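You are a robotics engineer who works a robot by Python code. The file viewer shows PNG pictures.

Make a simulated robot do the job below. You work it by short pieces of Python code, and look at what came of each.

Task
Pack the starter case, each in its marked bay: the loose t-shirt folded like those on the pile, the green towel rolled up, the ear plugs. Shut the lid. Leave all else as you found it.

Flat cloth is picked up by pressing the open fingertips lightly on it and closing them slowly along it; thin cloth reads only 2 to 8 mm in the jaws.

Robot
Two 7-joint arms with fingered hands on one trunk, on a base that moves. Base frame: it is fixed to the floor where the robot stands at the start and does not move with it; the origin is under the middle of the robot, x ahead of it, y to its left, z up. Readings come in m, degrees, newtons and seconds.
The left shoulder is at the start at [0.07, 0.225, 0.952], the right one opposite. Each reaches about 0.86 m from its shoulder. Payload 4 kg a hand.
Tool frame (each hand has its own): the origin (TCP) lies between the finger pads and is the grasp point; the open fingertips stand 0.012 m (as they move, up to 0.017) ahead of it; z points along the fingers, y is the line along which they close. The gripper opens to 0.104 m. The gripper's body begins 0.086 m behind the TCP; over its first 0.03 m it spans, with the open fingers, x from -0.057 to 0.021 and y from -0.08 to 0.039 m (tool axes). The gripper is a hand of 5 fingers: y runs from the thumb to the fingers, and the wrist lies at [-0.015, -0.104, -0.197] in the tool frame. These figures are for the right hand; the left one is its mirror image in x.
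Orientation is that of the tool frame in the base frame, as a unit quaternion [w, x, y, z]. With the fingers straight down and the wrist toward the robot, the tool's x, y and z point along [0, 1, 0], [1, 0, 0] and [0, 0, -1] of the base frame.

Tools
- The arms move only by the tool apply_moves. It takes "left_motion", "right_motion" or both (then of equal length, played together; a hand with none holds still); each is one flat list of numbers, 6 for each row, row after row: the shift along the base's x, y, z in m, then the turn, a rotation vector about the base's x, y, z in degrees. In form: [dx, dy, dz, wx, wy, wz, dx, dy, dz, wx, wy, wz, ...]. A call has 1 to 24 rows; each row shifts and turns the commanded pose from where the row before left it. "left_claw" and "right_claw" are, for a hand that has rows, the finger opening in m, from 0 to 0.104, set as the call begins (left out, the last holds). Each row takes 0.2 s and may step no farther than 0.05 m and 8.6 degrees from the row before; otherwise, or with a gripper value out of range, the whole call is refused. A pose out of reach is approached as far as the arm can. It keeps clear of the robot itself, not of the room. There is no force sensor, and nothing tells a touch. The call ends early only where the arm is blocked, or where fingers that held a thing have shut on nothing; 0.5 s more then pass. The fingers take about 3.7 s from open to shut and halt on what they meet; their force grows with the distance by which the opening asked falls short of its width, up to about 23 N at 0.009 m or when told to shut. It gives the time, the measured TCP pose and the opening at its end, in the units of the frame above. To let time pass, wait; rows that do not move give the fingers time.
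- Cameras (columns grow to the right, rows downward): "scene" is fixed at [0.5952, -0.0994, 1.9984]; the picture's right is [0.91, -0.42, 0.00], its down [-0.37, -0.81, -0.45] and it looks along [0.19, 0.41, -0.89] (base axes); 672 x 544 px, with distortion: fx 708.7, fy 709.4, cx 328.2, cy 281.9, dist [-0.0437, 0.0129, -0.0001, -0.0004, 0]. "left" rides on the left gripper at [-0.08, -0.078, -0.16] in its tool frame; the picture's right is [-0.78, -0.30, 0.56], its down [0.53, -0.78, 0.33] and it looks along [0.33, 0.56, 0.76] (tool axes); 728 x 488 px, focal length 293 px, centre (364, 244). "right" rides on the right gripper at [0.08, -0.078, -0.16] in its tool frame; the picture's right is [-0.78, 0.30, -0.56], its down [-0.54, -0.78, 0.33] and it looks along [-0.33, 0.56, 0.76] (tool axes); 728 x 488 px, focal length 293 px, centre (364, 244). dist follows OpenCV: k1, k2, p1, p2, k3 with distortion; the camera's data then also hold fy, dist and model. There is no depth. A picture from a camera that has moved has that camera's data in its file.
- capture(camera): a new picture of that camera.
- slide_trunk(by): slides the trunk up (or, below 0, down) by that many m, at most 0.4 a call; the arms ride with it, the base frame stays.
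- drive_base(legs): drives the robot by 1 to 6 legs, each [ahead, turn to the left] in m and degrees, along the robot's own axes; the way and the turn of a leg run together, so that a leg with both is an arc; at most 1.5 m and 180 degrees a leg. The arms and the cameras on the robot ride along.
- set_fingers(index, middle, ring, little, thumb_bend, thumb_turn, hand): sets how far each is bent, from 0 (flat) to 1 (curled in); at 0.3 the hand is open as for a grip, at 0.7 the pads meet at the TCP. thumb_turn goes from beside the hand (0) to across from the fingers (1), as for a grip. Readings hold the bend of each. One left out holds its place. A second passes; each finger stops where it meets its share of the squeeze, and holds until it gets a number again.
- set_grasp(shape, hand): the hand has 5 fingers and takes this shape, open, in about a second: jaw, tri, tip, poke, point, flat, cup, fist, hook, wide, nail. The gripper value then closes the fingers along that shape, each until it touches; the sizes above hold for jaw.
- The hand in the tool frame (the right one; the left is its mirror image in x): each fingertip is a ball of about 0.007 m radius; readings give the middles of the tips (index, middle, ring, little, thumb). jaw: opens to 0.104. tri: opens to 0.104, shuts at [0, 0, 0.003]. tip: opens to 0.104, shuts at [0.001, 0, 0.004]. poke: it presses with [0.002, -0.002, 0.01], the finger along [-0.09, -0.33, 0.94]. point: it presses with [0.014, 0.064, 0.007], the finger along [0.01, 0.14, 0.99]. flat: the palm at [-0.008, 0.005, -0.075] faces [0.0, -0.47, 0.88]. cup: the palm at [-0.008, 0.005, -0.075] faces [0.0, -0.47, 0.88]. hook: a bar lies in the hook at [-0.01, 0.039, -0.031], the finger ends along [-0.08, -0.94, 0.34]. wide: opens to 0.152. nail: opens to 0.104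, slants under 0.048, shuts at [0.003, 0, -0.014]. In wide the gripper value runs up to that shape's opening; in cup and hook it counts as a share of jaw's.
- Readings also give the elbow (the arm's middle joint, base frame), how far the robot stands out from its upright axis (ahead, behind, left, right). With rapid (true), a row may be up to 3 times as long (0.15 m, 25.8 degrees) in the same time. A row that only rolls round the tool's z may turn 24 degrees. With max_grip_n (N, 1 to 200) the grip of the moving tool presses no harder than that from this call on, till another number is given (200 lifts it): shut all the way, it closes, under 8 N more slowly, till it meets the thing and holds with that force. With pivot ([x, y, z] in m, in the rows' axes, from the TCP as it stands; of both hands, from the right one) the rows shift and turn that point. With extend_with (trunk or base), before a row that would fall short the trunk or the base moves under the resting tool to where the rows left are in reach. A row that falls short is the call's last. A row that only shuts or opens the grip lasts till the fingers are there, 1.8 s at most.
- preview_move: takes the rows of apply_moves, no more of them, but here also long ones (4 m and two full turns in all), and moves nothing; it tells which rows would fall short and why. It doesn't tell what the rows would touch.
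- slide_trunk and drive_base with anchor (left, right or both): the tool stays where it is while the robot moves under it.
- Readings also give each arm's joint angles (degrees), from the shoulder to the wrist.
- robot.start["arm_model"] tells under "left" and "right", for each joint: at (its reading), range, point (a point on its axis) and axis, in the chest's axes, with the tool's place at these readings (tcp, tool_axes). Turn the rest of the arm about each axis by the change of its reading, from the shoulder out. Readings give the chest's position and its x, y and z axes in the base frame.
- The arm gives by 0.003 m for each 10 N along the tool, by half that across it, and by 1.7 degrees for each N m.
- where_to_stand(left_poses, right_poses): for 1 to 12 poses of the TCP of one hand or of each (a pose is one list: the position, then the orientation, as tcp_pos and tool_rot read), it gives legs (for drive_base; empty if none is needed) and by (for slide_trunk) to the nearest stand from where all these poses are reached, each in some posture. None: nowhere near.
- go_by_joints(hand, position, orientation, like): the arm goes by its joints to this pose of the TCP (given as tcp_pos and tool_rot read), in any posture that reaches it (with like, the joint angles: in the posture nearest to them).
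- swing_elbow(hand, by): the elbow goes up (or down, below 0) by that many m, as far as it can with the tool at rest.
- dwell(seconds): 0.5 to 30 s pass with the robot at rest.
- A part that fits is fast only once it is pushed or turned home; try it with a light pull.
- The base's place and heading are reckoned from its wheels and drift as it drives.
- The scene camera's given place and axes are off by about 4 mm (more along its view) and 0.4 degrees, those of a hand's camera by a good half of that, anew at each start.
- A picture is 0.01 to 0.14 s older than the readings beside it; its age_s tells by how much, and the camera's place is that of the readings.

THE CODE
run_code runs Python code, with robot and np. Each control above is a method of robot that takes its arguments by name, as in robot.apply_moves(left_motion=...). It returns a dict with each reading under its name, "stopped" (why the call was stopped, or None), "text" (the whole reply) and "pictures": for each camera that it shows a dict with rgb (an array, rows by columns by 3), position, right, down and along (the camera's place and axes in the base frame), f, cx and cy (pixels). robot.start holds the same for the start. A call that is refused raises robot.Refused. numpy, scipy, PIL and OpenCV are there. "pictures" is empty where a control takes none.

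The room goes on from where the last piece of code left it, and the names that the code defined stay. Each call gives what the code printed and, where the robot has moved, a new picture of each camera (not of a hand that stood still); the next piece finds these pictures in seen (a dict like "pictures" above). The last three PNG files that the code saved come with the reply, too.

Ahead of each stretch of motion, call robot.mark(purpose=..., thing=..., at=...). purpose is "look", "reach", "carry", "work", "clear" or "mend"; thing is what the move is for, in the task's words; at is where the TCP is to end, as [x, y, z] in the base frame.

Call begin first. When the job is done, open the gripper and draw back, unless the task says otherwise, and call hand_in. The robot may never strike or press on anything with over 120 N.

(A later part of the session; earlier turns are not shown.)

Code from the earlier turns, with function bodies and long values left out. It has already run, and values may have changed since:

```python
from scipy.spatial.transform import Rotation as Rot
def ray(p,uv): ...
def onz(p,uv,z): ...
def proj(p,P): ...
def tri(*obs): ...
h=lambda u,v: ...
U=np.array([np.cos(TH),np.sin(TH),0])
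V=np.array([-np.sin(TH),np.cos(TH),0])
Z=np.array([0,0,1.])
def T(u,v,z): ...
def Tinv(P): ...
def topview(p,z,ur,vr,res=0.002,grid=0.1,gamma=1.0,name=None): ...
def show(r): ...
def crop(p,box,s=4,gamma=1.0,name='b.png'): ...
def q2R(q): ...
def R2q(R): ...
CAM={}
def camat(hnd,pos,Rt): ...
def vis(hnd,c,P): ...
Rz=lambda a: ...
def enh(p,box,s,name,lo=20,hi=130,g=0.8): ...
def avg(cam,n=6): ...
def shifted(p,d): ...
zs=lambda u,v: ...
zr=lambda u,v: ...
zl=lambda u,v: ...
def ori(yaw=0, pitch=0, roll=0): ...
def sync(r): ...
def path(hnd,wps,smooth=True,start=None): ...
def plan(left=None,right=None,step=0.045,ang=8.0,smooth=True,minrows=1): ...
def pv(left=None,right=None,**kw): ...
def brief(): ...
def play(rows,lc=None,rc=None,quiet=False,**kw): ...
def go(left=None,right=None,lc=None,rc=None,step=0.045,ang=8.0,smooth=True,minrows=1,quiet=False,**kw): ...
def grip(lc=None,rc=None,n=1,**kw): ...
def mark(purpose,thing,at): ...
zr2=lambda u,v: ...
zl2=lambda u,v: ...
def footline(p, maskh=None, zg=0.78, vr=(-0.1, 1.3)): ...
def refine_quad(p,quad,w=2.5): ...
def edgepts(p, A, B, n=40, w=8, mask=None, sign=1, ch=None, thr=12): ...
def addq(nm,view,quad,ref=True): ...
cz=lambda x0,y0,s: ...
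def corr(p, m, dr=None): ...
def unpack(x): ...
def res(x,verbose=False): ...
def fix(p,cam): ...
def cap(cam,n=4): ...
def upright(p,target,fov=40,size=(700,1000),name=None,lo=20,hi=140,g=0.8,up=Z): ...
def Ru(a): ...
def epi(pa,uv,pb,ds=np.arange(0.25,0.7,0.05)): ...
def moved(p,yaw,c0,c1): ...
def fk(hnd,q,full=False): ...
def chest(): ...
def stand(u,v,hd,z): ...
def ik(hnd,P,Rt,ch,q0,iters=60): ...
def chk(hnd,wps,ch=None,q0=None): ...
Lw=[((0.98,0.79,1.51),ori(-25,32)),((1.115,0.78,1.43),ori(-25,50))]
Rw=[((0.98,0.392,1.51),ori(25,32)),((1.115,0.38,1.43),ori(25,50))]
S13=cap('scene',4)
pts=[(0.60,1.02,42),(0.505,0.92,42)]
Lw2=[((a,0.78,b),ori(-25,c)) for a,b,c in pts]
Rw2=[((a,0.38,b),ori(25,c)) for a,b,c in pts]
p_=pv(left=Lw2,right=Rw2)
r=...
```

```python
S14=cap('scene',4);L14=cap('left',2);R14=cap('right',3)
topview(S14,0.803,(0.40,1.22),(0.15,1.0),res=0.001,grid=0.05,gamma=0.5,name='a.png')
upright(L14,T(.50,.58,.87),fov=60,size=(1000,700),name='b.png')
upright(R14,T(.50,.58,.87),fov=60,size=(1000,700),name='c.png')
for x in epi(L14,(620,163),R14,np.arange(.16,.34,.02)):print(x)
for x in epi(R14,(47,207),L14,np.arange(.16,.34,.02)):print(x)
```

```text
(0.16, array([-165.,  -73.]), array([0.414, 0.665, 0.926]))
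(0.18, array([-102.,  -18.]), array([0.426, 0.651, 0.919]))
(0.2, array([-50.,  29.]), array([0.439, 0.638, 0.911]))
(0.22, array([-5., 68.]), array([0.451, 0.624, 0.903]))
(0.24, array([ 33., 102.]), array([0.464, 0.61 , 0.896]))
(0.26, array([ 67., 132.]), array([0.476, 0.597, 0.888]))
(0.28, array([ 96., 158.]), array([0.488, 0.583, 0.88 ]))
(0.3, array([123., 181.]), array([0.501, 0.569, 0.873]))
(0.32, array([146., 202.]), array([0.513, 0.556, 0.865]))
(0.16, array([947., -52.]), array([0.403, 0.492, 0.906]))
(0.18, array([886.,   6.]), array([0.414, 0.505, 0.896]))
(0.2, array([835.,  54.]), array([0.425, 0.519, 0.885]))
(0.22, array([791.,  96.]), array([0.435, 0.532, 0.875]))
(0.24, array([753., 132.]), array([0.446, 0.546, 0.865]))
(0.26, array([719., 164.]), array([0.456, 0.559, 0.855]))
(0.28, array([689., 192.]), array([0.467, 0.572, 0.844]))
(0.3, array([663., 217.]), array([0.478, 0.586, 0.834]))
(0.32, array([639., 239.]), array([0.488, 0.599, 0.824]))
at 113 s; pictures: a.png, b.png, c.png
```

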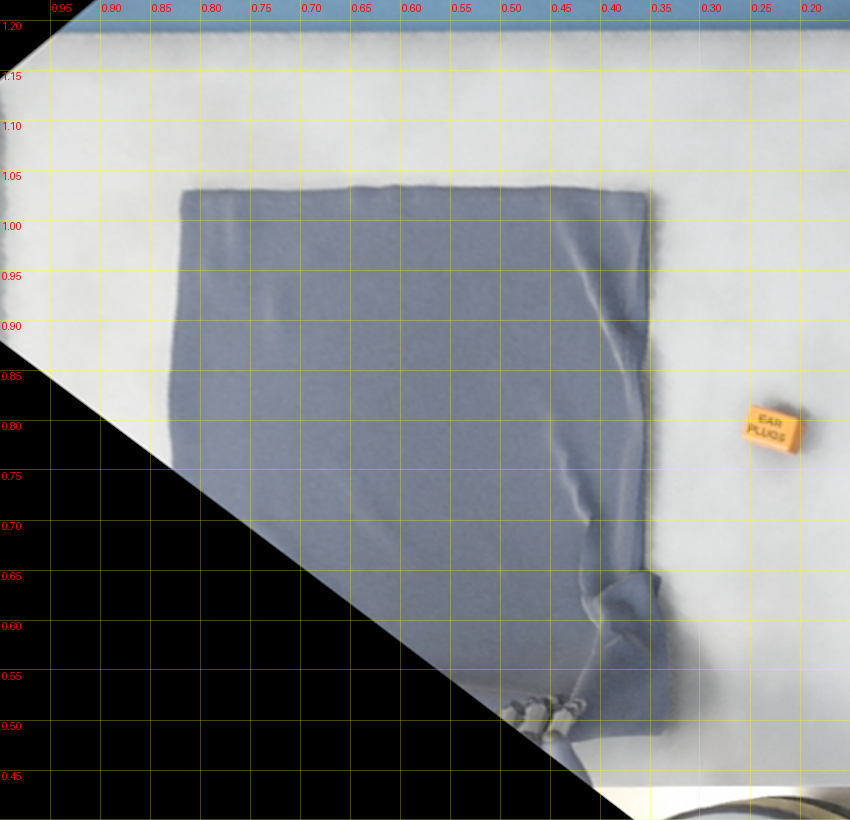

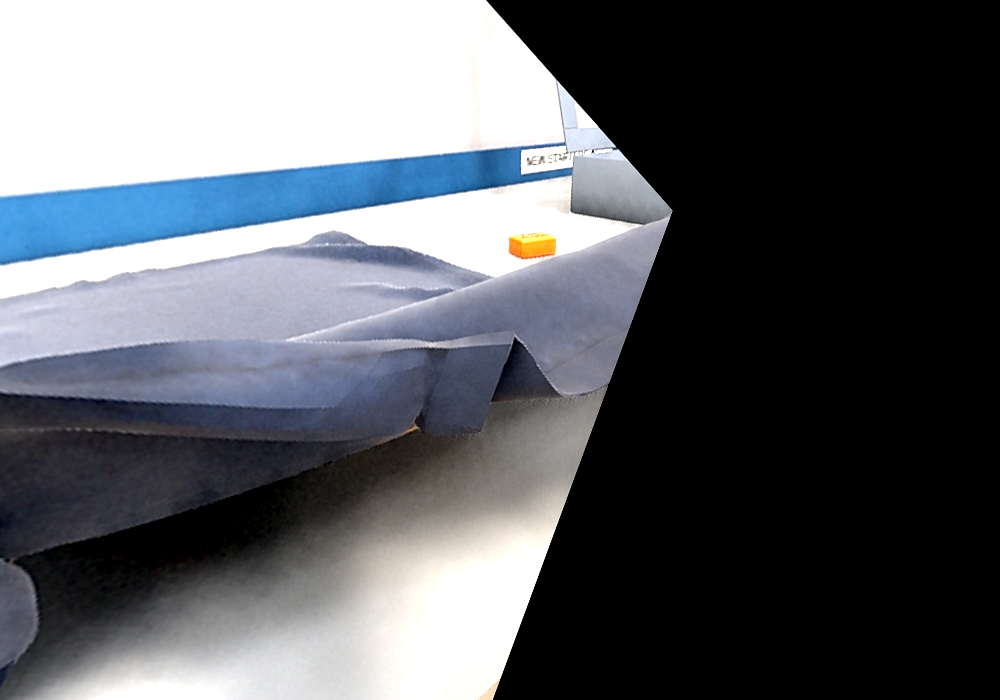

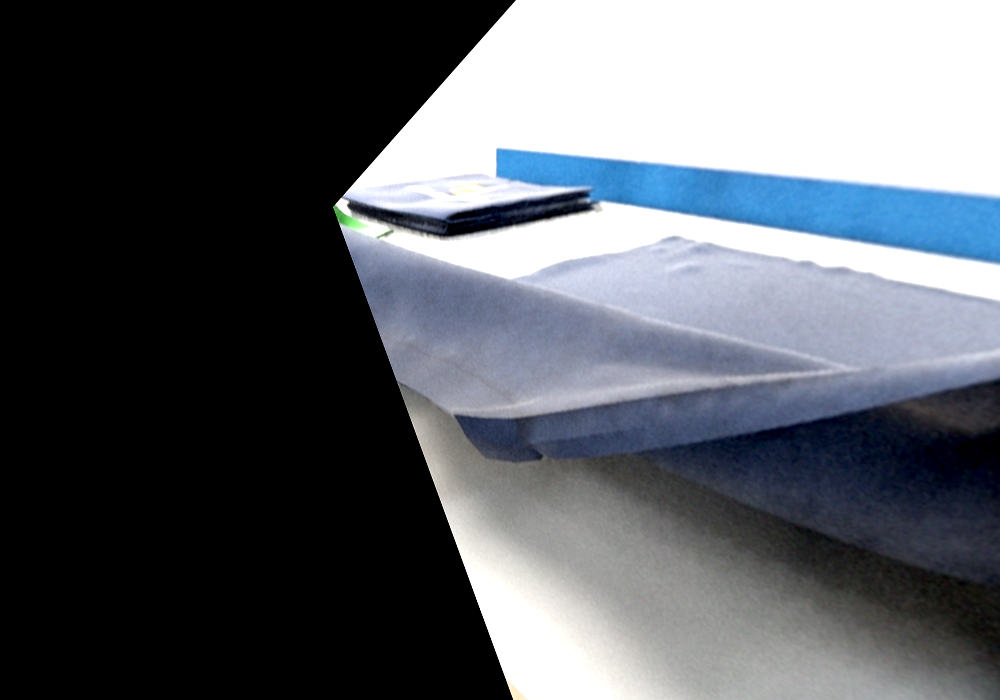

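```python
mark('work','loose t-shirt',(0.495,0.38,0.828))
Lw2=[((0.495,0.78,0.828),ori(-20,30))];Rw2=[((0.495,0.38,0.828),ori(20,30))]
p_=pv(left=Lw2,right=Rw2)
if 'every row is in reach' in p_['text']:
    r=go(left=Lw2,right=Rw2,step=0.02)
    mark('clear','loose t-shirt',(0.47,0.37,0.90))
    r=grip(lc=0.035,rc=0.035,n=1,quiet=True)
    r=go(left=[((0.475,0.785,0.85),ori(-20,22)),((0.475,0.79,0.91),ori(-20,15))],right=[((0.475,0.375,0.85),ori(20,22)),((0.475,0.37,0.91),ori(20,15))],step=0.025)
```

```text
rows 3 every row is in reach
left fingertips at the last pose, as now bent (base frame): [[0.126, 0.908, 0.827], [0.121, 0.928, 0.826], [0.117, 0.942, 0.828], [0.11, 0.957, 0.841], [0.114, 0.914, 0.823]]
right fingertips at the last pose, as now bent (base frame): [[0.29, 0.565, 0.828], [0.296, 0.549, 0.827], [0.307, 0.533, 0.829], [0.315, 0.518, 0.841], [0.284, 0.553, 0.824]]
left [0.4924 0.7802 0.8299] err [-0.0026  0.0002  0.0019] 0.2 open 0.0 q [-31.7, 35.5, -11.7, 107.1, -47.2, -0.9, 71.8] elbow [0.06 0.95 1.08]
right [0.4923 0.3804 0.8289] err [-0.0027  0.0004  0.0009] 0.1 open 0.0 q [-2.7, 50.3, -60.7, 109.6, -64.1, -37.0, 103.3] elbow [0.18 0.07 1.1 ]
t 115.0 chest [0.1111 0.5377 1.3244] stopped None
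left [0.4728 0.7908 0.9112] err [-0.0022  0.0008  0.0012] 0.4 open 0.035 q [-19.0, 72.0, -33.1, 130.1, -16.1, -32.7, 72.6] elbow [0.16 1.07 1.21]
right [0.4731 0.3703 0.9112] err [-0.0019  0.0003  0.0012] 0.2 open 0.0359 q [10.2, 62.4, -65.7, 132.9, -18.5, -50.6, 73.4] elbow [0.22 0.03 1.16]
t 117.8 chest [0.1113 0.538  1.324 ] stopped None
at 118 s; pictures: scene, right, left
```

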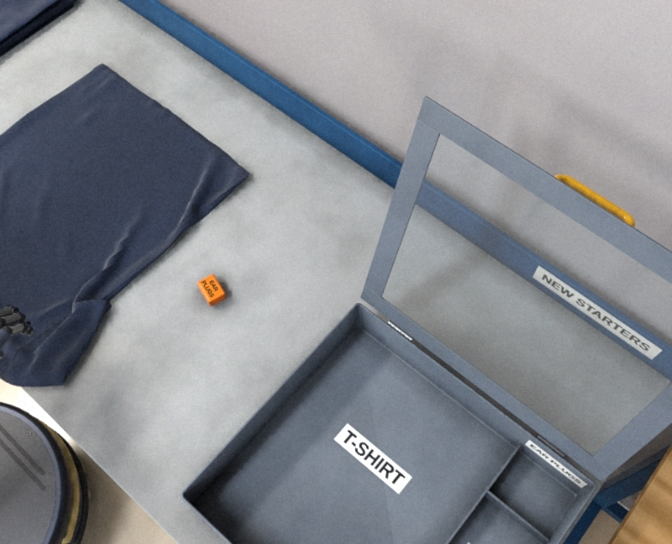

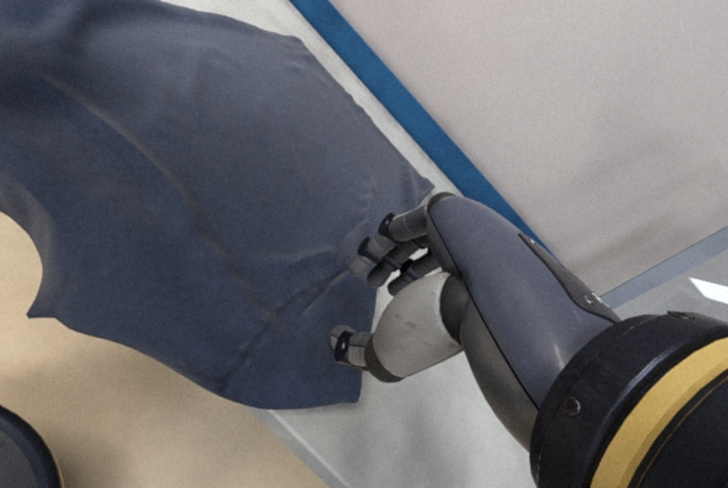

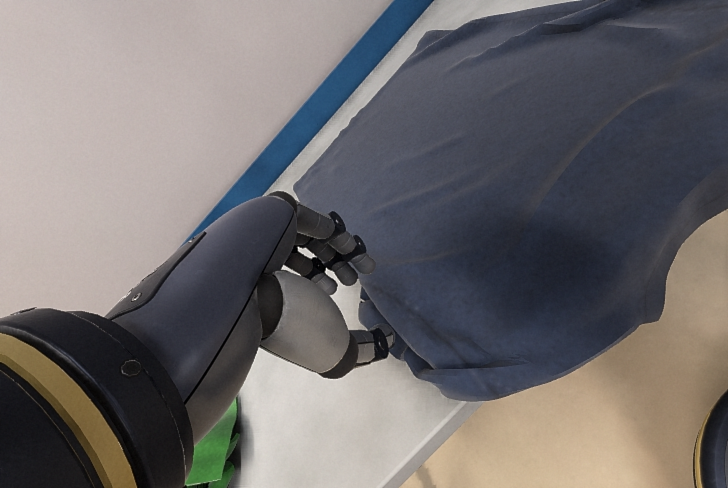

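```python
S15=cap('scene',4);L15=cap('left',2);R15=cap('right',3)
topview(S15,0.803,(0.33,1.10),(0.15,1.0),res=0.001,grid=0.05,gamma=0.5,name='a.png')
topview(L15,0.803,(0.33,1.10),(0.15,1.0),res=0.001,grid=0.05,gamma=0.6,name='b.png')
topview(R15,0.803,(0.33,1.10),(0.15,1.0),res=0.001,grid=0.05,gamma=0.6,name='c.png')
```

```text
at 119 s; pictures: a.png, b.png, c.png
```

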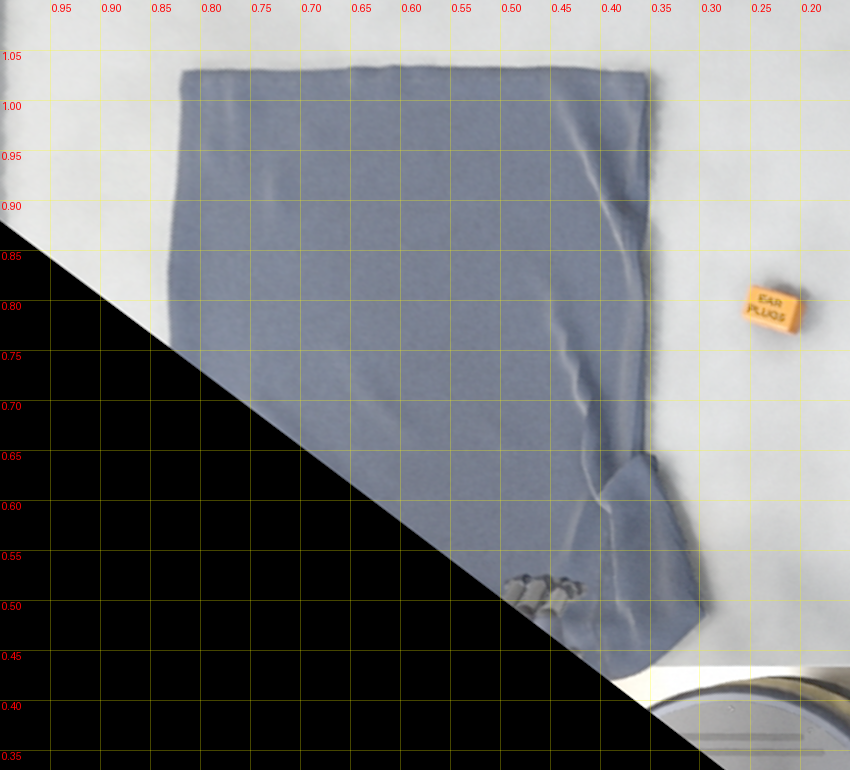

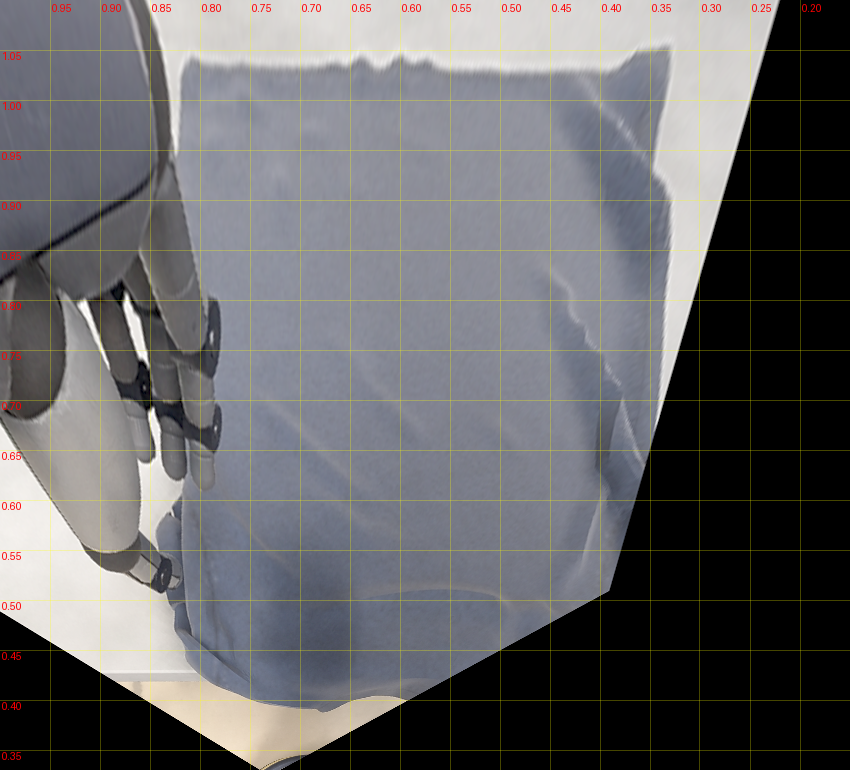

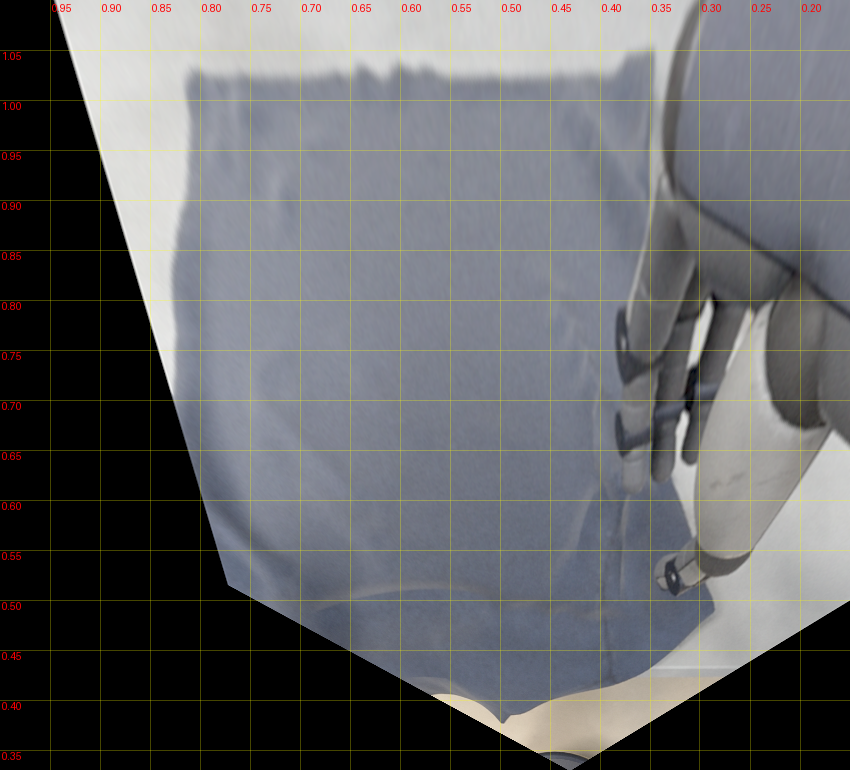

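```python
def Rv(a): return Rot.from_rotvec(V*np.radians(a)).as_matrix()
SEED=np.array([60,50,-75,90,40,-40,40.])
def segd(a,b,c,d):
    s=np.linspace(0,1,12)[:,None];A=a+s*(b-a);B=c+s*(d-c);return np.linalg.norm(A[:,None]-B[None],axis=2).min()
def caps(hnd,pts,P,Rt):
    P=np.array(P);Rl=np.stack([U,V,Z],0)@Rt;cam=P+Rl@CAM[hnd]['position']
    return [(pts[1],pts[3],.06),(pts[3],pts[5],.05),(pts[5],P+Rl@np.array([0,0,-.05]),.05),(cam,cam+Rl@np.array([0,0,-.03]),.03)]
def evalpair(st,Lw,Rw,verbose=False):
    ch=stand(*st);ql=SEED;qr=SEED;worst=0;clear=9;mg=999;ex=0
    for a,b in zip(Lw,Rw):
        ql,el,al,pl=ik('left',T(*a[0]),a[1],ch,ql);qr,er,ar,pr=ik('right',T(*b[0]),b[1],ch,qr)
        worst=max(worst,el,er,al/300,ar/300)
        c=min(segd(x[0],x[1],y[0],y[1])-x[2]-y[2] for x in caps('left',pl,*a) for y in caps('right',pr,*b));clear=min(clear,c)
        ex=max(ex,np.linalg.norm(pl[5]-pl[1]),np.linalg.norm(pr[5]-pr[1]))
        if verbose: print(ql.round(0),qr.round(0),round(el,3),round(er,3),round(c,3),pl[3].round(2),pr[3].round(2))
    return round(worst,3),round(clear,3),round(ex,3)
# left side fold
LwF=[((0.53,0.88,0.81),ori(-90,0)),((0.53,0.73,0.95),ori(-90,-15)),((0.53,0.58,0.83),ori(-90,-30))]
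for yawR,lean in((90,20),(60,0),(60,15),(45,0)):
    RwF=[((1.0,0.80,0.81),ori(yawR,0,lean)),((1.0,0.73,0.89),Ru(15)@ori(yawR,0,lean)),((1.0,0.65,0.83),Ru(30)@ori(yawR,0,lean))]
    print('yaw',yawR,lean,Tinv(RwF[0][1][:,2]),Tinv(RwF[2][1][:,2]))
    for st in[(0.26,0.538,hd,z) for hd in(15,30,45) for z in(1.1,1.2)]:
        print(st,evalpair(st,LwF,RwF))
```

```text
yaw 90 20 [-0.342   0.     -0.9397] [-0.342   0.4698 -0.8138]
(0.26, 0.538, 15, 1.1) (np.float64(0.104), np.float64(0.087), np.float64(0.641))
(0.26, 0.538, 15, 1.2) (np.float64(0.123), np.float64(0.097), np.float64(0.641))
(0.26, 0.538, 30, 1.1) (np.float64(0.063), np.float64(0.066), np.float64(0.641))
(0.26, 0.538, 30, 1.2) (np.float64(0.08), np.float64(0.088), np.float64(0.638))
(0.26, 0.538, 45, 1.1) (np.float64(0.027), np.float64(0.035), np.float64(0.638))
(0.26, 0.538, 45, 1.2) (np.float64(0.043), np.float64(0.063), np.float64(0.641))
yaw 60 0 [ 0.  0. -1.] [-0.     0.5   -0.866]
(0.26, 0.538, 15, 1.1) (np.float64(0.04), np.float64(0.127), np.float64(0.638))
(0.26, 0.538, 15, 1.2) (np.float64(0.06), np.float64(0.093), np.float64(0.641))
(0.26, 0.538, 30, 1.1) (np.float64(0.0), np.float64(0.098), np.float64(0.626))
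(0.26, 0.538, 30, 1.2) (np.float64(0.005), np.float64(0.117), np.float64(0.641))
(0.26, 0.538, 45, 1.1) (np.float64(0.0), np.float64(0.053), np.float64(0.571))
(0.26, 0.538, 45, 1.2) (np.float64(0.0), np.float64(0.097), np.float64(0.595))
yaw 60 15 [-0.2241  0.1294 -0.9659] [-0.2241  0.595  -0.7718]
(0.26, 0.538, 15, 1.1) (np.float64(0.058), np.float64(0.09), np.float64(0.641))
(0.26, 0.538, 15, 1.2) (np.float64(0.078), np.float64(0.095), np.float64(0.641))
(0.26, 0.538, 30, 1.1) (np.float64(0.012), np.float64(0.097), np.float64(0.638))
(0.26, 0.538, 30, 1.2) (np.float64(0.03), np.float64(0.082), np.float64(0.638))
(0.26, 0.538, 45, 1.1) (np.float64(0.0), np.float64(0.053), np.float64(0.6))
(0.26, 0.538, 45, 1.2) (np.float64(0.0), np.float64(0.083), np.float64(0.625))
yaw 45 0 [ 0.  0. -1.] [-0.     0.5   -0.866]
(0.26, 0.538, 15, 1.1) (np.float64(0.03), np.float64(0.136), np.float64(0.638))
(0.26, 0.538, 15, 1.2) (np.float64(0.051), np.float64(0.128), np.float64(0.638))
(0.26, 0.538, 30, 1.1) (np.float64(0.0), np.float64(0.098), np.float64(0.613))
(0.26, 0.538, 30, 1.2) (np.float64(0.0), np.float64(0.13), np.float64(0.635))
(0.26, 0.538, 45, 1.1) (np.float64(0.0), np.float64(0.053), np.float64(0.557))
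(0.26, 0.538, 45, 1.2) (np.float64(0.0), np.float64(0.103), np.float64(0.582))
at 119 s; pictures: none, as the robot has not moved
```

```python
Lw=[((0.55,0.86,0.95),ori(-80,0))];Rw=[((0.62,0.36,1.08),ori(20,10))]
p_=pv(left=Lw,right=Rw)
mark('reach','loose t-shirt',(0.55,0.86,0.95))
r=go(left=Lw,right=Rw)
```

```text
rows 8 every row is in reach
left fingertips at the last pose, as now bent (base frame): [[0.145, 0.987, 0.948], [0.159, 0.997, 0.948], [0.172, 1.006, 0.952], [0.186, 1.013, 0.964], [0.121, 1.032, 0.948]]
right fingertips at the last pose, as now bent (base frame): [[0.423, 0.608, 1.081], [0.435, 0.597, 1.081], [0.446, 0.585, 1.085], [0.457, 0.573, 1.098], [0.392, 0.569, 1.073]]
left [0.5472 0.861  0.9515] err [-0.0028  0.001   0.0015] 0.5 open 0.035 q [48.3, 73.2, -70.8, 97.9, 113.0, -53.7, -73.2] elbow [0.27 1.07 1.25]
right [0.6179 0.3601 1.0803] err [-0.0021  0.0001  0.0003] 0.5 open 0.0359 q [49.3, 58.8, -57.1, 127.4, 39.5, -63.9, 46.0] elbow [0.33 0.04 1.21]
t 122.0 chest [0.1109 0.5376 1.3245] stopped None
at 122 s; pictures: scene, right, left
```

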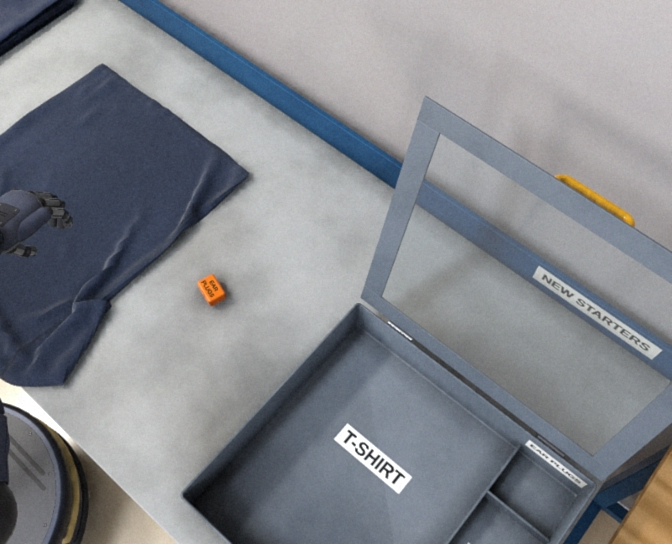

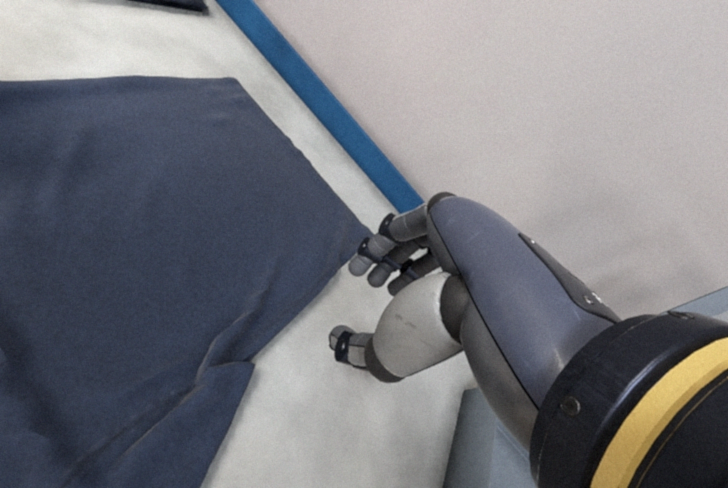

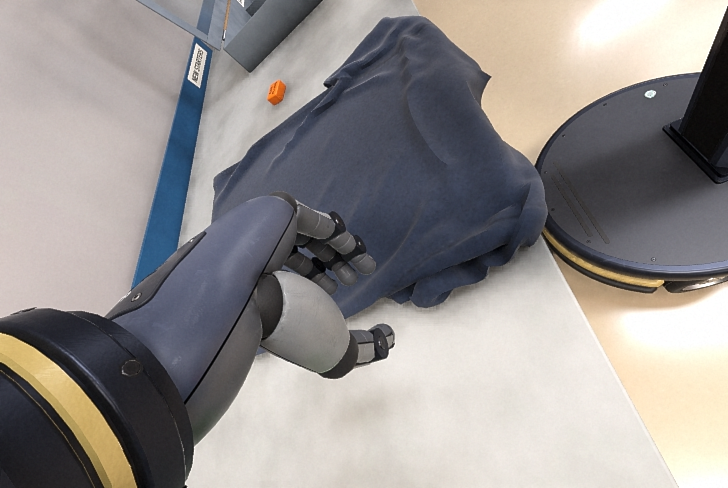

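```python
L16=cap('left',4);R16=cap('right',3)
v16=upright(L16,T(.54,.82,.81),fov=42,size=(1300,800),name='a.png',lo=25,hi=125)
v15=upright(L15,T(.54,.82,.81),fov=42,size=(900,800),name='b.png',lo=25,hi=125,up=U)
topview(L16,0.805,(0.36,0.72),(0.62,0.98),res=0.0004,grid=0.05,gamma=0.6,name='c.png')
print('column foot',[Tinv(onz(L16,(667,126),z)) for z in(0.15,0.2,0.25)],[Tinv(onz(L16,(716,182),z)) for z in(0.15,0.2,0.25)])
```

```text
column foot [array([-0.0012,  0.392 ,  0.15  ]), array([0.0224, 0.4196, 0.2   ]), array([0.0459, 0.4473, 0.25  ])] [array([0.0081, 0.5873, 0.15  ]), array([0.0312, 0.6049, 0.2   ]), array([0.0542, 0.6224, 0.25  ])]
at 122 s; pictures: a.png, b.png, c.png
```

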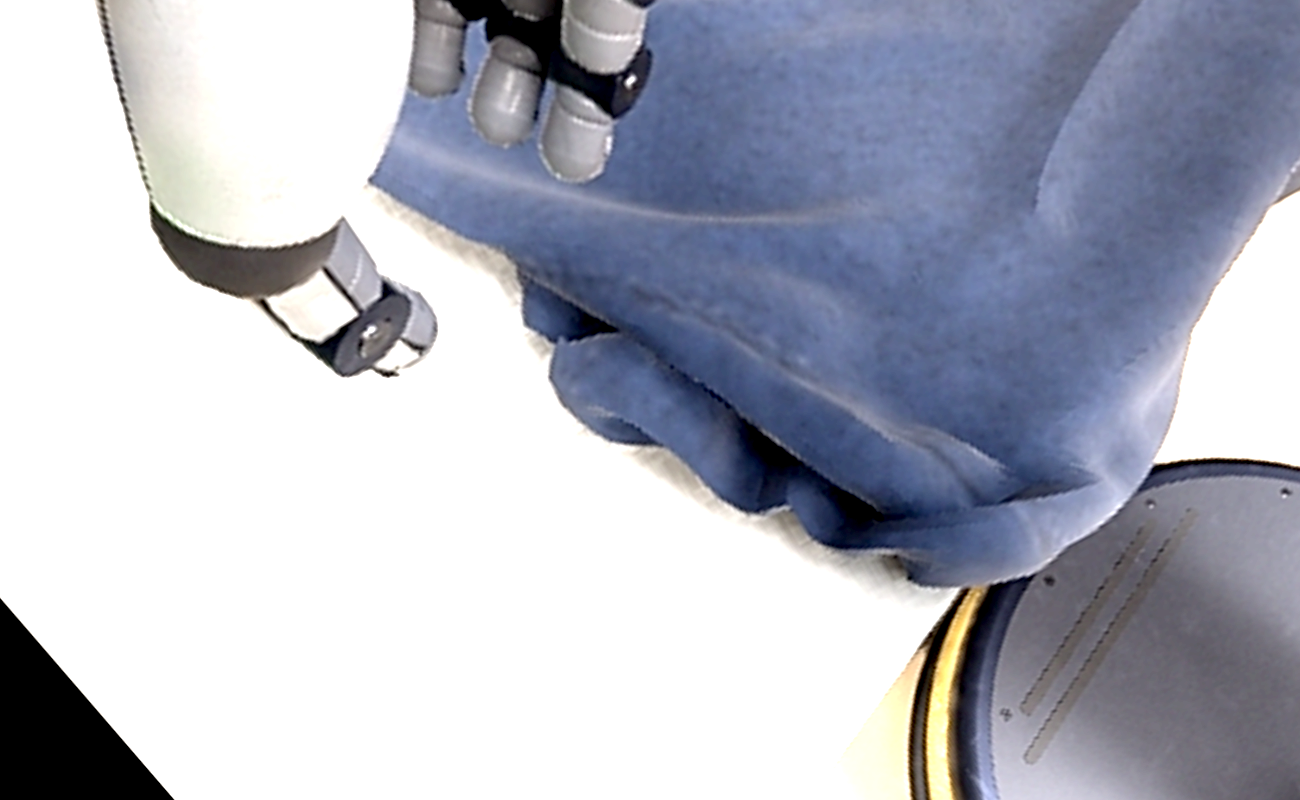

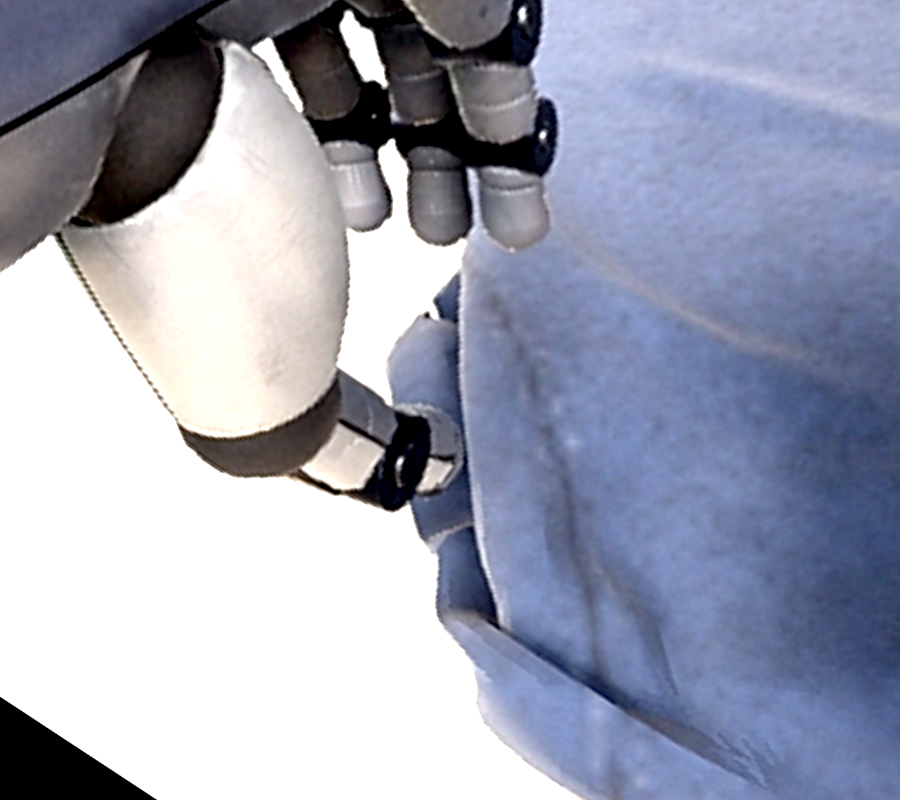

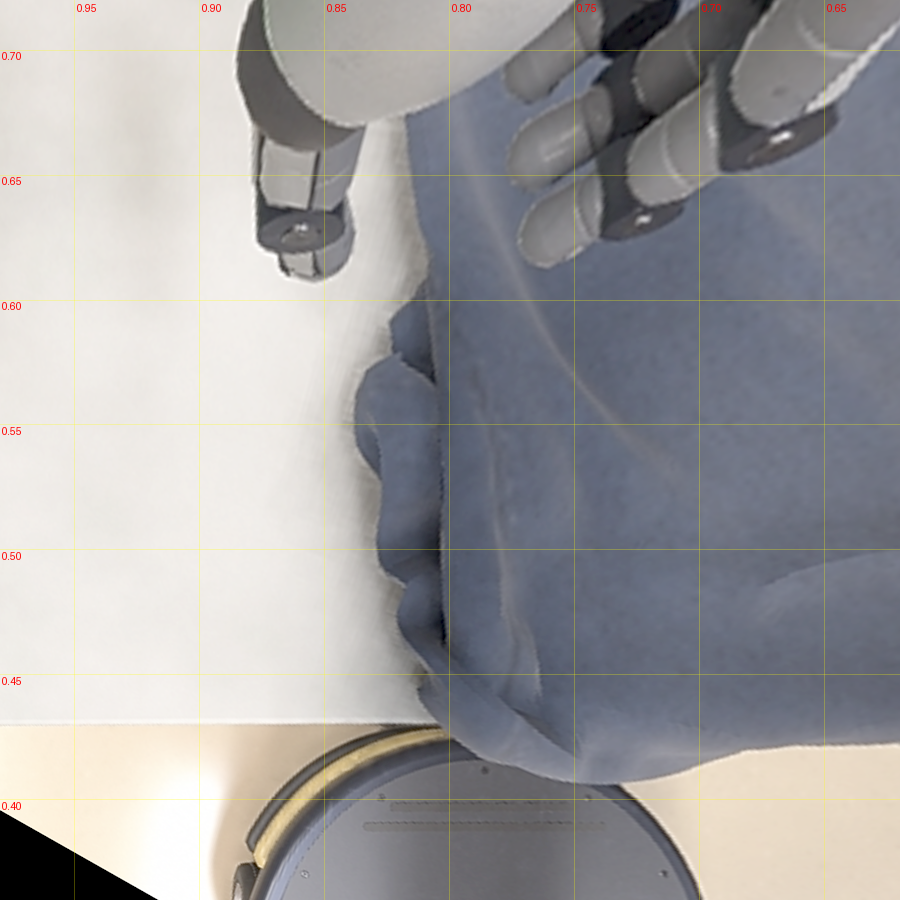

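```python
LwF=[((0.535,0.83,0.81),ori(-10,0)),((0.535,0.90,0.85),Ru(10)@ori(-10,0)),((0.53,0.73,0.93),Ru(15)@ori(-10,0)),((0.53,0.58,0.84),Ru(30)@ori(-10,0))]
RwF=[((1.005,0.803,0.81),ori(75,0,-12)),((1.005,0.803,0.82),ori(75,0,-12)),((1.005,0.73,0.87),Ru(20)@ori(75,0,-12)),((1.005,0.68,0.83),Ru(40)@ori(75,0,-12))]
for st in[(u,0.538,hd,z) for u in(0.28,0.31) for hd in(20,30) for z in(1.22,1.32)]:
    print(st,evalpair(st,LwF,RwF))
def mir(w,c=0.59):
    Mv=np.eye(3)-2*np.outer(V,V);return [((p[0],2*c-p[1],p[2]),Mv@Rr@np.diag([-1,1,1])) for p,Rr in w]
for st in[(u,0.538,hd,z) for u in(0.28,0.31) for hd in(-10,-20,-30) for z in(1.22,1.32)]:
    print(st,evalpair(st,mir(RwF),mir(LwF)))
```

```text
(0.28, 0.538, 20, 1.22) (np.float64(0.069), np.float64(0.1), np.float64(0.638))
(0.28, 0.538, 20, 1.32) (np.float64(0.103), np.float64(0.15), np.float64(0.641))
(0.28, 0.538, 30, 1.22) (np.float64(0.028), np.float64(0.098), np.float64(0.635))
(0.28, 0.538, 30, 1.32) (np.float64(0.037), np.float64(0.149), np.float64(0.641))
(0.31, 0.538, 20, 1.22) (np.float64(0.09), np.float64(0.112), np.float64(0.641))
(0.31, 0.538, 20, 1.32) (np.float64(0.049), np.float64(0.165), np.float64(0.641))
(0.31, 0.538, 30, 1.22) (np.float64(0.061), np.float64(0.118), np.float64(0.613))
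(0.31, 0.538, 30, 1.32) (np.float64(0.014), np.float64(0.148), np.float64(0.641))
(0.28, 0.538, -10, 1.22) (np.float64(0.062), np.float64(0.046), np.float64(0.641))
(0.28, 0.538, -10, 1.32) (np.float64(0.06), np.float64(0.115), np.float64(0.641))
(0.28, 0.538, -20, 1.22) (np.float64(0.019), np.float64(0.053), np.float64(0.625))
(0.28, 0.538, -20, 1.32) (np.float64(0.027), np.float64(0.104), np.float64(0.641))
(0.28, 0.538, -30, 1.22) (np.float64(0.005), np.float64(0.057), np.float64(0.589))
(0.28, 0.538, -30, 1.32) (np.float64(0.001), np.float64(0.119), np.float64(0.638))
(0.31, 0.538, -10, 1.22) (np.float64(0.092), np.float64(0.053), np.float64(0.637))
(0.31, 0.538, -10, 1.32) (np.float64(0.039), np.float64(0.106), np.float64(0.641))
(0.31, 0.538, -20, 1.22) (np.float64(0.05), np.float64(0.064), np.float64(0.6))
(0.31, 0.538, -20, 1.32) (np.float64(0.002), np.float64(0.124), np.float64(0.64))
(0.31, 0.538, -30, 1.22) (np.float64(0.007), np.float64(0.068), np.float64(0.563))
(0.31, 0.538, -30, 1.32) (np.float64(0.0), np.float64(0.12), np.float64(0.617))
at 122 s; pictures: none, as the robot has not moved
```

```python
for st in[(0.31,0.538,30,1.22),(0.31,0.538,40,1.32),(0.29,0.538,40,1.27)]:
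    print(st,evalpair(st,LwF,RwF,True))
```

```text
[ 38.  62. -84. 133.  18. -50.  47.] [ 67.  15. -84.  41.  78. -35. -23.] 0.0 0.0 0.281 [0.21 1.07 1.08] [0.78 0.47 1.1 ]
[ 44.  69. -81. 136.  24. -54.  39.] [ 67.  16. -82.  43.  75. -37. -22.] 0.0 0.0 0.292 [0.19 1.08 1.12] [0.78 0.47 1.1 ]
[  76.   26. -108.  141.   27. -100.   79.] [ 58.  40. -72.  70.  86. -24. -29.] 0.061 0.0 0.183 [0.45 1.02 1.14] [0.78 0.32 1.09]
[  64.  -20. -123.  118.   32. -112.   93.] [ 30.  33. -31.  63. 120. -33. -84.] 0.018 0.0 0.118 [0.55 0.79 1.08] [0.7  0.31 0.98]
(0.31, 0.538, 30, 1.22) (np.float64(0.061), np.float64(0.118), np.float64(0.613))
[ 35.  45. -88. 111.  16. -40.  38.] [ 58.  23. -86.  36.  85. -23. -29.] 0.0 0.0 0.281 [0.19 1.02 1.12] [0.78 0.5  1.16]
[ 40.  51. -86. 116.  18. -46.  32.] [ 58.  24. -84.  40.  80. -25. -25.] 0.0 0.0 0.292 [0.17 1.04 1.15] [0.79 0.49 1.16]
[ 33.  27. -89. 134.   1. -89.  39.] [ 42.  46. -64.  66. 103. -15. -51.] 0.0 0.0 0.222 [0.26 0.96 1.07] [0.78 0.35 1.15]
[  2.   1. -91. 101. -39. -91.  27.] [  19.   27.   -6.   47.  120.  -44. -105.] 0.0 0.0 0.15 [0.24 0.75 0.99] [0.69 0.37 1.05]
(0.31, 0.538, 40, 1.32) (np.float64(0.0), np.float64(0.15), np.float64(0.62))
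[ 42.  45. -88. 117.  23. -46.  37.] [ 62.  27. -84.  42.  82. -29. -26.] 0.0 0.0 0.281 [0.18 1.03 1.09] [0.78 0.48 1.13]
[ 47.  50. -85. 120.  25. -52.  30.] [ 62.  28. -81.  44.  79. -30. -24.] 0.0 0.0 0.292 [0.17 1.05 1.12] [0.78 0.48 1.13]
[ 44.  23. -88. 137.  12. -96.  44.] [ 49.  50. -67.  69. 100. -18. -43.] 0.0 0.0 0.185 [0.3  0.98 1.05] [0.78 0.34 1.13]
[ -3.  -3. -84. 107. -43. -92.  16.] [ 20.  33. -11.  55. 121. -40. -96.] 0.0 0.0 0.124 [0.21 0.72 0.94] [0.69 0.35 1.01]
(0.29, 0.538, 40, 1.27) (np.float64(0.0), np.float64(0.124), np.float64(0.612))
at 122 s; pictures: none, as the robot has not moved
```

```python
mark('reach','loose t-shirt',(0.548,0.84,0.812))
Ro=ori(-85,0)
r=go(left=[((0.549,0.842,0.86),Ro),((0.549,0.84,0.812),Ro)],lc=0.024,step=0.025,quiet=True)
Lq=cap('left',2);enh(Lq,(280,190,560,400),4,'a.png',lo=20,hi=130)
r=grip(lc=0.0,n=2);print(r['left_fingertips'])
mark('work','loose t-shirt',(0.55,0.90,0.84))
r=go(left=[((0.55,0.86,0.828),Ro),((0.55,0.895,0.84),Ro)],step=0.015)
Lq=cap('left',2);enh(Lq,(280,150,660,440),3,'b.png',lo=20,hi=130)
```

```text
left [0.547  0.8406 0.8148] err [-0.002   0.0006  0.0028] 0.5 open 0.0 q [38.9, 58.0, -73.4, 78.9, 113.5, -48.6, -90.1] elbow [0.31 1.03 1.18]
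right [0.6182 0.3605 1.0806] err [-0.0018  0.0005  0.0006] 0.4 open 0.0359 q [49.3, 58.7, -57.2, 127.3, 39.5, -64.0, 46.1] elbow [0.33 0.04 1.21]
t 126.0 chest [0.1109 0.5375 1.3251] stopped None
[[-0.0068, 0.0032, 0.0037], [0.0091, 0.0014, 0.0042], [0.0267, 0.0, 0.0003], [0.0432, 0.0021, -0.0116], [0.0003, 0.0012, 0.002]]
left [0.5473 0.8966 0.8417] err [-0.0027  0.0016  0.0017] 0.4 open 0.0 q [38.7, 63.0, -69.6, 76.7, 117.7, -55.1, -95.9] elbow [0.29 1.05 1.2 ]
right [0.6185 0.3608 1.0805] err [-0.0015  0.0008  0.0005] 0.5 open 0.0359 q [49.3, 58.7, -57.2, 127.3, 39.5, -64.0, 46.1] elbow [0.33 0.04 1.21]
t 127.5 chest [0.1112 0.5379 1.325 ] stopped None
at 128 s; pictures: scene, left, a.png, b.png
```

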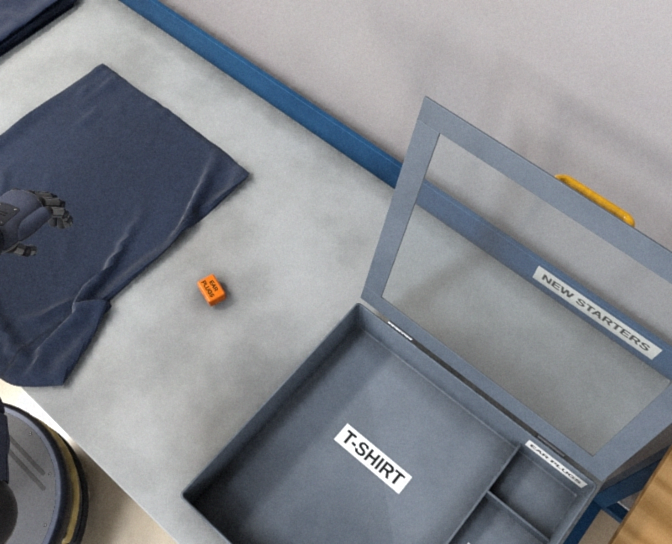

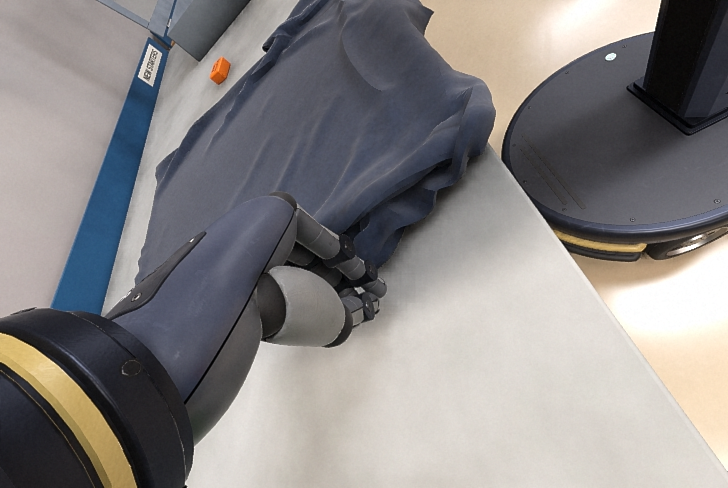

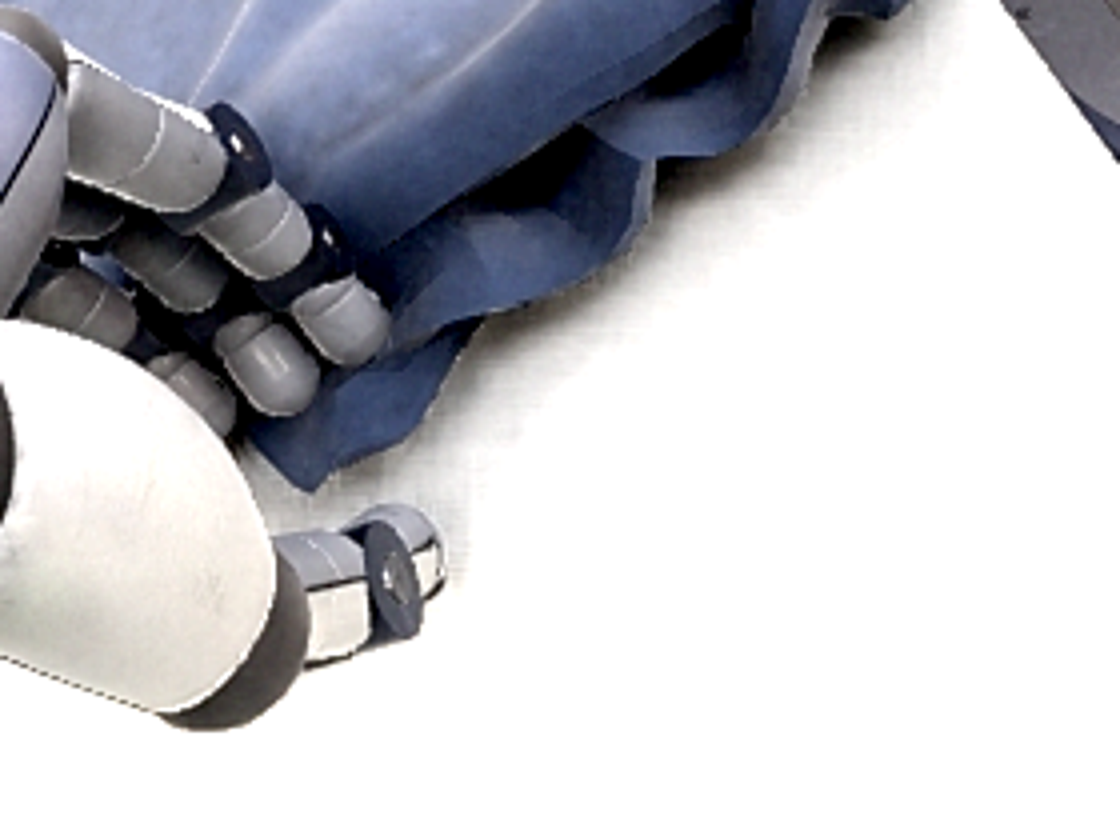

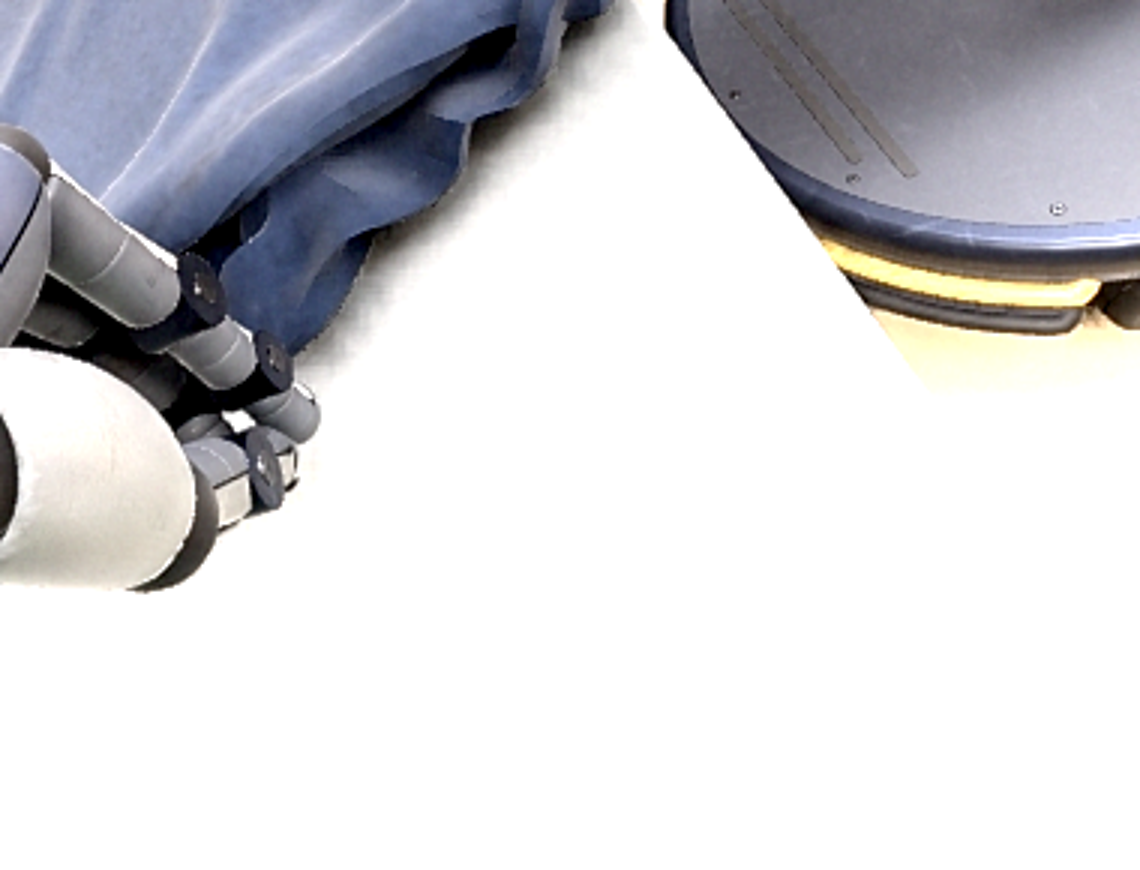

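```python
L17=cap('left',4)
topview(L17,0.805,(0.38,0.70),(0.70,0.96),res=0.0003,grid=0.025,gamma=0.55,name='a.png')
print(Tinv(L17['position']))
```

```text
[0.4584 0.9682 1.0018]
at 128 s; pictures: a.png
```

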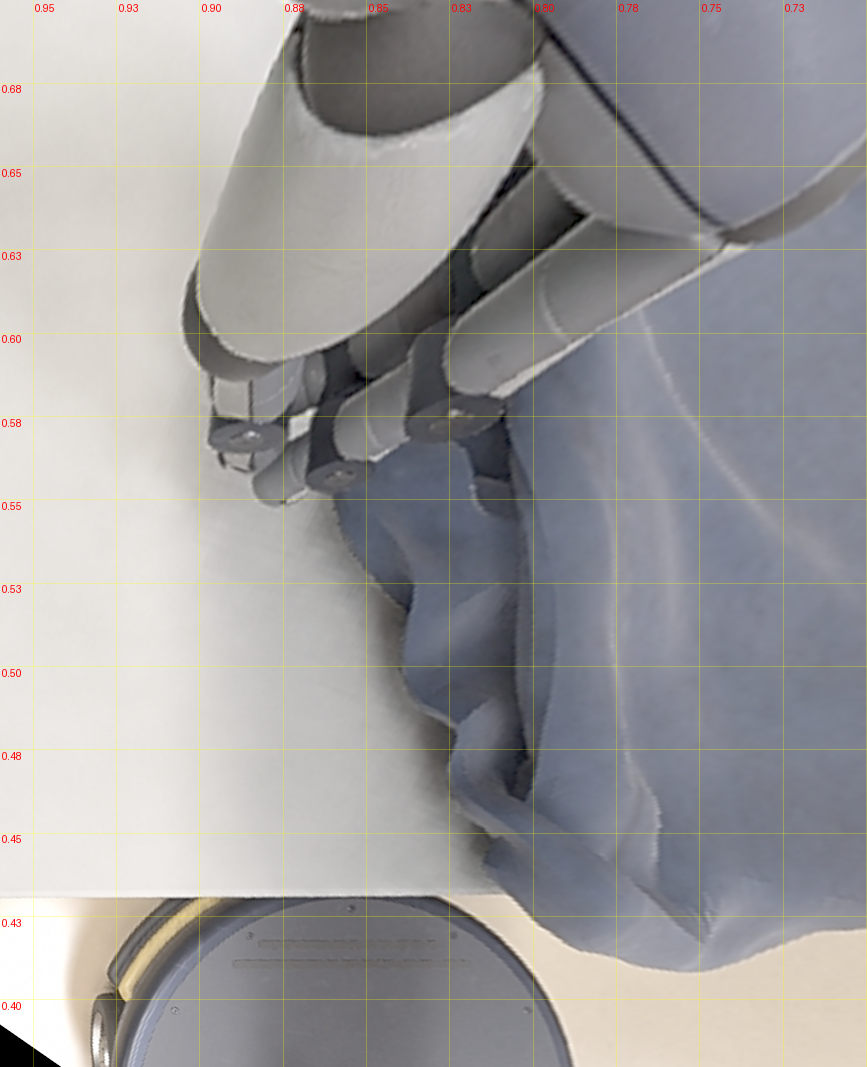

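```python
mark('mend','loose t-shirt',(0.542,0.834,0.808))
Ro=ori(-15,0)
r=go(left=[((0.545,0.86,0.862),ori(-50,0)),((0.543,0.835,0.85),Ro)],lc=0.04,quiet=True)
r=go(left=[((0.543,0.834,0.807),Ro)],step=0.015)
Lq=cap('left',2);enh(Lq,(280,190,560,400),4,'a.png',lo=20,hi=130)
r=grip(lc=0.0,n=2);print(r['left_fingertips'])
r=go(left=[((0.535,0.85,0.825),Ro),((0.52,0.89,0.835),Ro)],step=0.015)
Lq=cap('left',2);enh(Lq,(280,150,660,440),3,'b.png',lo=20,hi=130)
```

```text
left [0.5417 0.8349 0.8127] err [-0.0013  0.0009  0.0057] 0.7 open 0.0398 q [17.5, 62.8, -61.6, 103.8, 16.0, -31.8, 52.5] elbow [0.24 1.05 1.17]
right [0.6174 0.3601 1.0809] err [-0.0026  0.0001  0.0009] 0.5 open 0.0359 q [49.3, 58.7, -57.2, 127.3, 39.4, -64.0, 46.1] elbow [0.33 0.04 1.21]
t 131.0 chest [0.1099 0.5369 1.3252] stopped None
left [0.5414 0.8338 0.8132] err [-0.0016 -0.0002  0.0062] 0.5 open 0.0 q [17.6, 62.8, -61.7, 104.0, 16.3, -32.1, 52.4] elbow [0.24 1.05 1.17]
right [0.6176 0.3599 1.0807] err [-0.0024 -0.0001  0.0007] 0.4 open 0.0359 q [49.3, 58.7, -57.2, 127.3, 39.5, -64.0, 46.1] elbow [0.33 0.04 1.21]
t 133.8 chest [0.1102 0.5368 1.325 ] stopped None
[[-0.0063, 0.005, 0.0052], [0.0109, 0.0063, 0.005], [0.0277, 0.0003, 0.001], [0.0427, 0.0026, -0.0119], [0.0007, -0.0093, 0.0037]]
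left [0.517  0.8916 0.8373] err [-0.003   0.0016  0.0023] 0.4 open 0.0 q [14.4, 73.9, -60.5, 107.2, 19.0, -24.7, 53.5] elbow [0.22 1.07 1.22]
right [0.6183 0.3607 1.0807] err [-0.0017  0.0007  0.0007] 0.5 open 0.0359 q [49.4, 58.7, -57.2, 127.3, 39.5, -64.0, 46.0] elbow [0.33 0.04 1.21]
t 135.2 chest [0.111  0.5378 1.325 ] stopped None
at 136 s; pictures: scene, left, a.png, b.png
```

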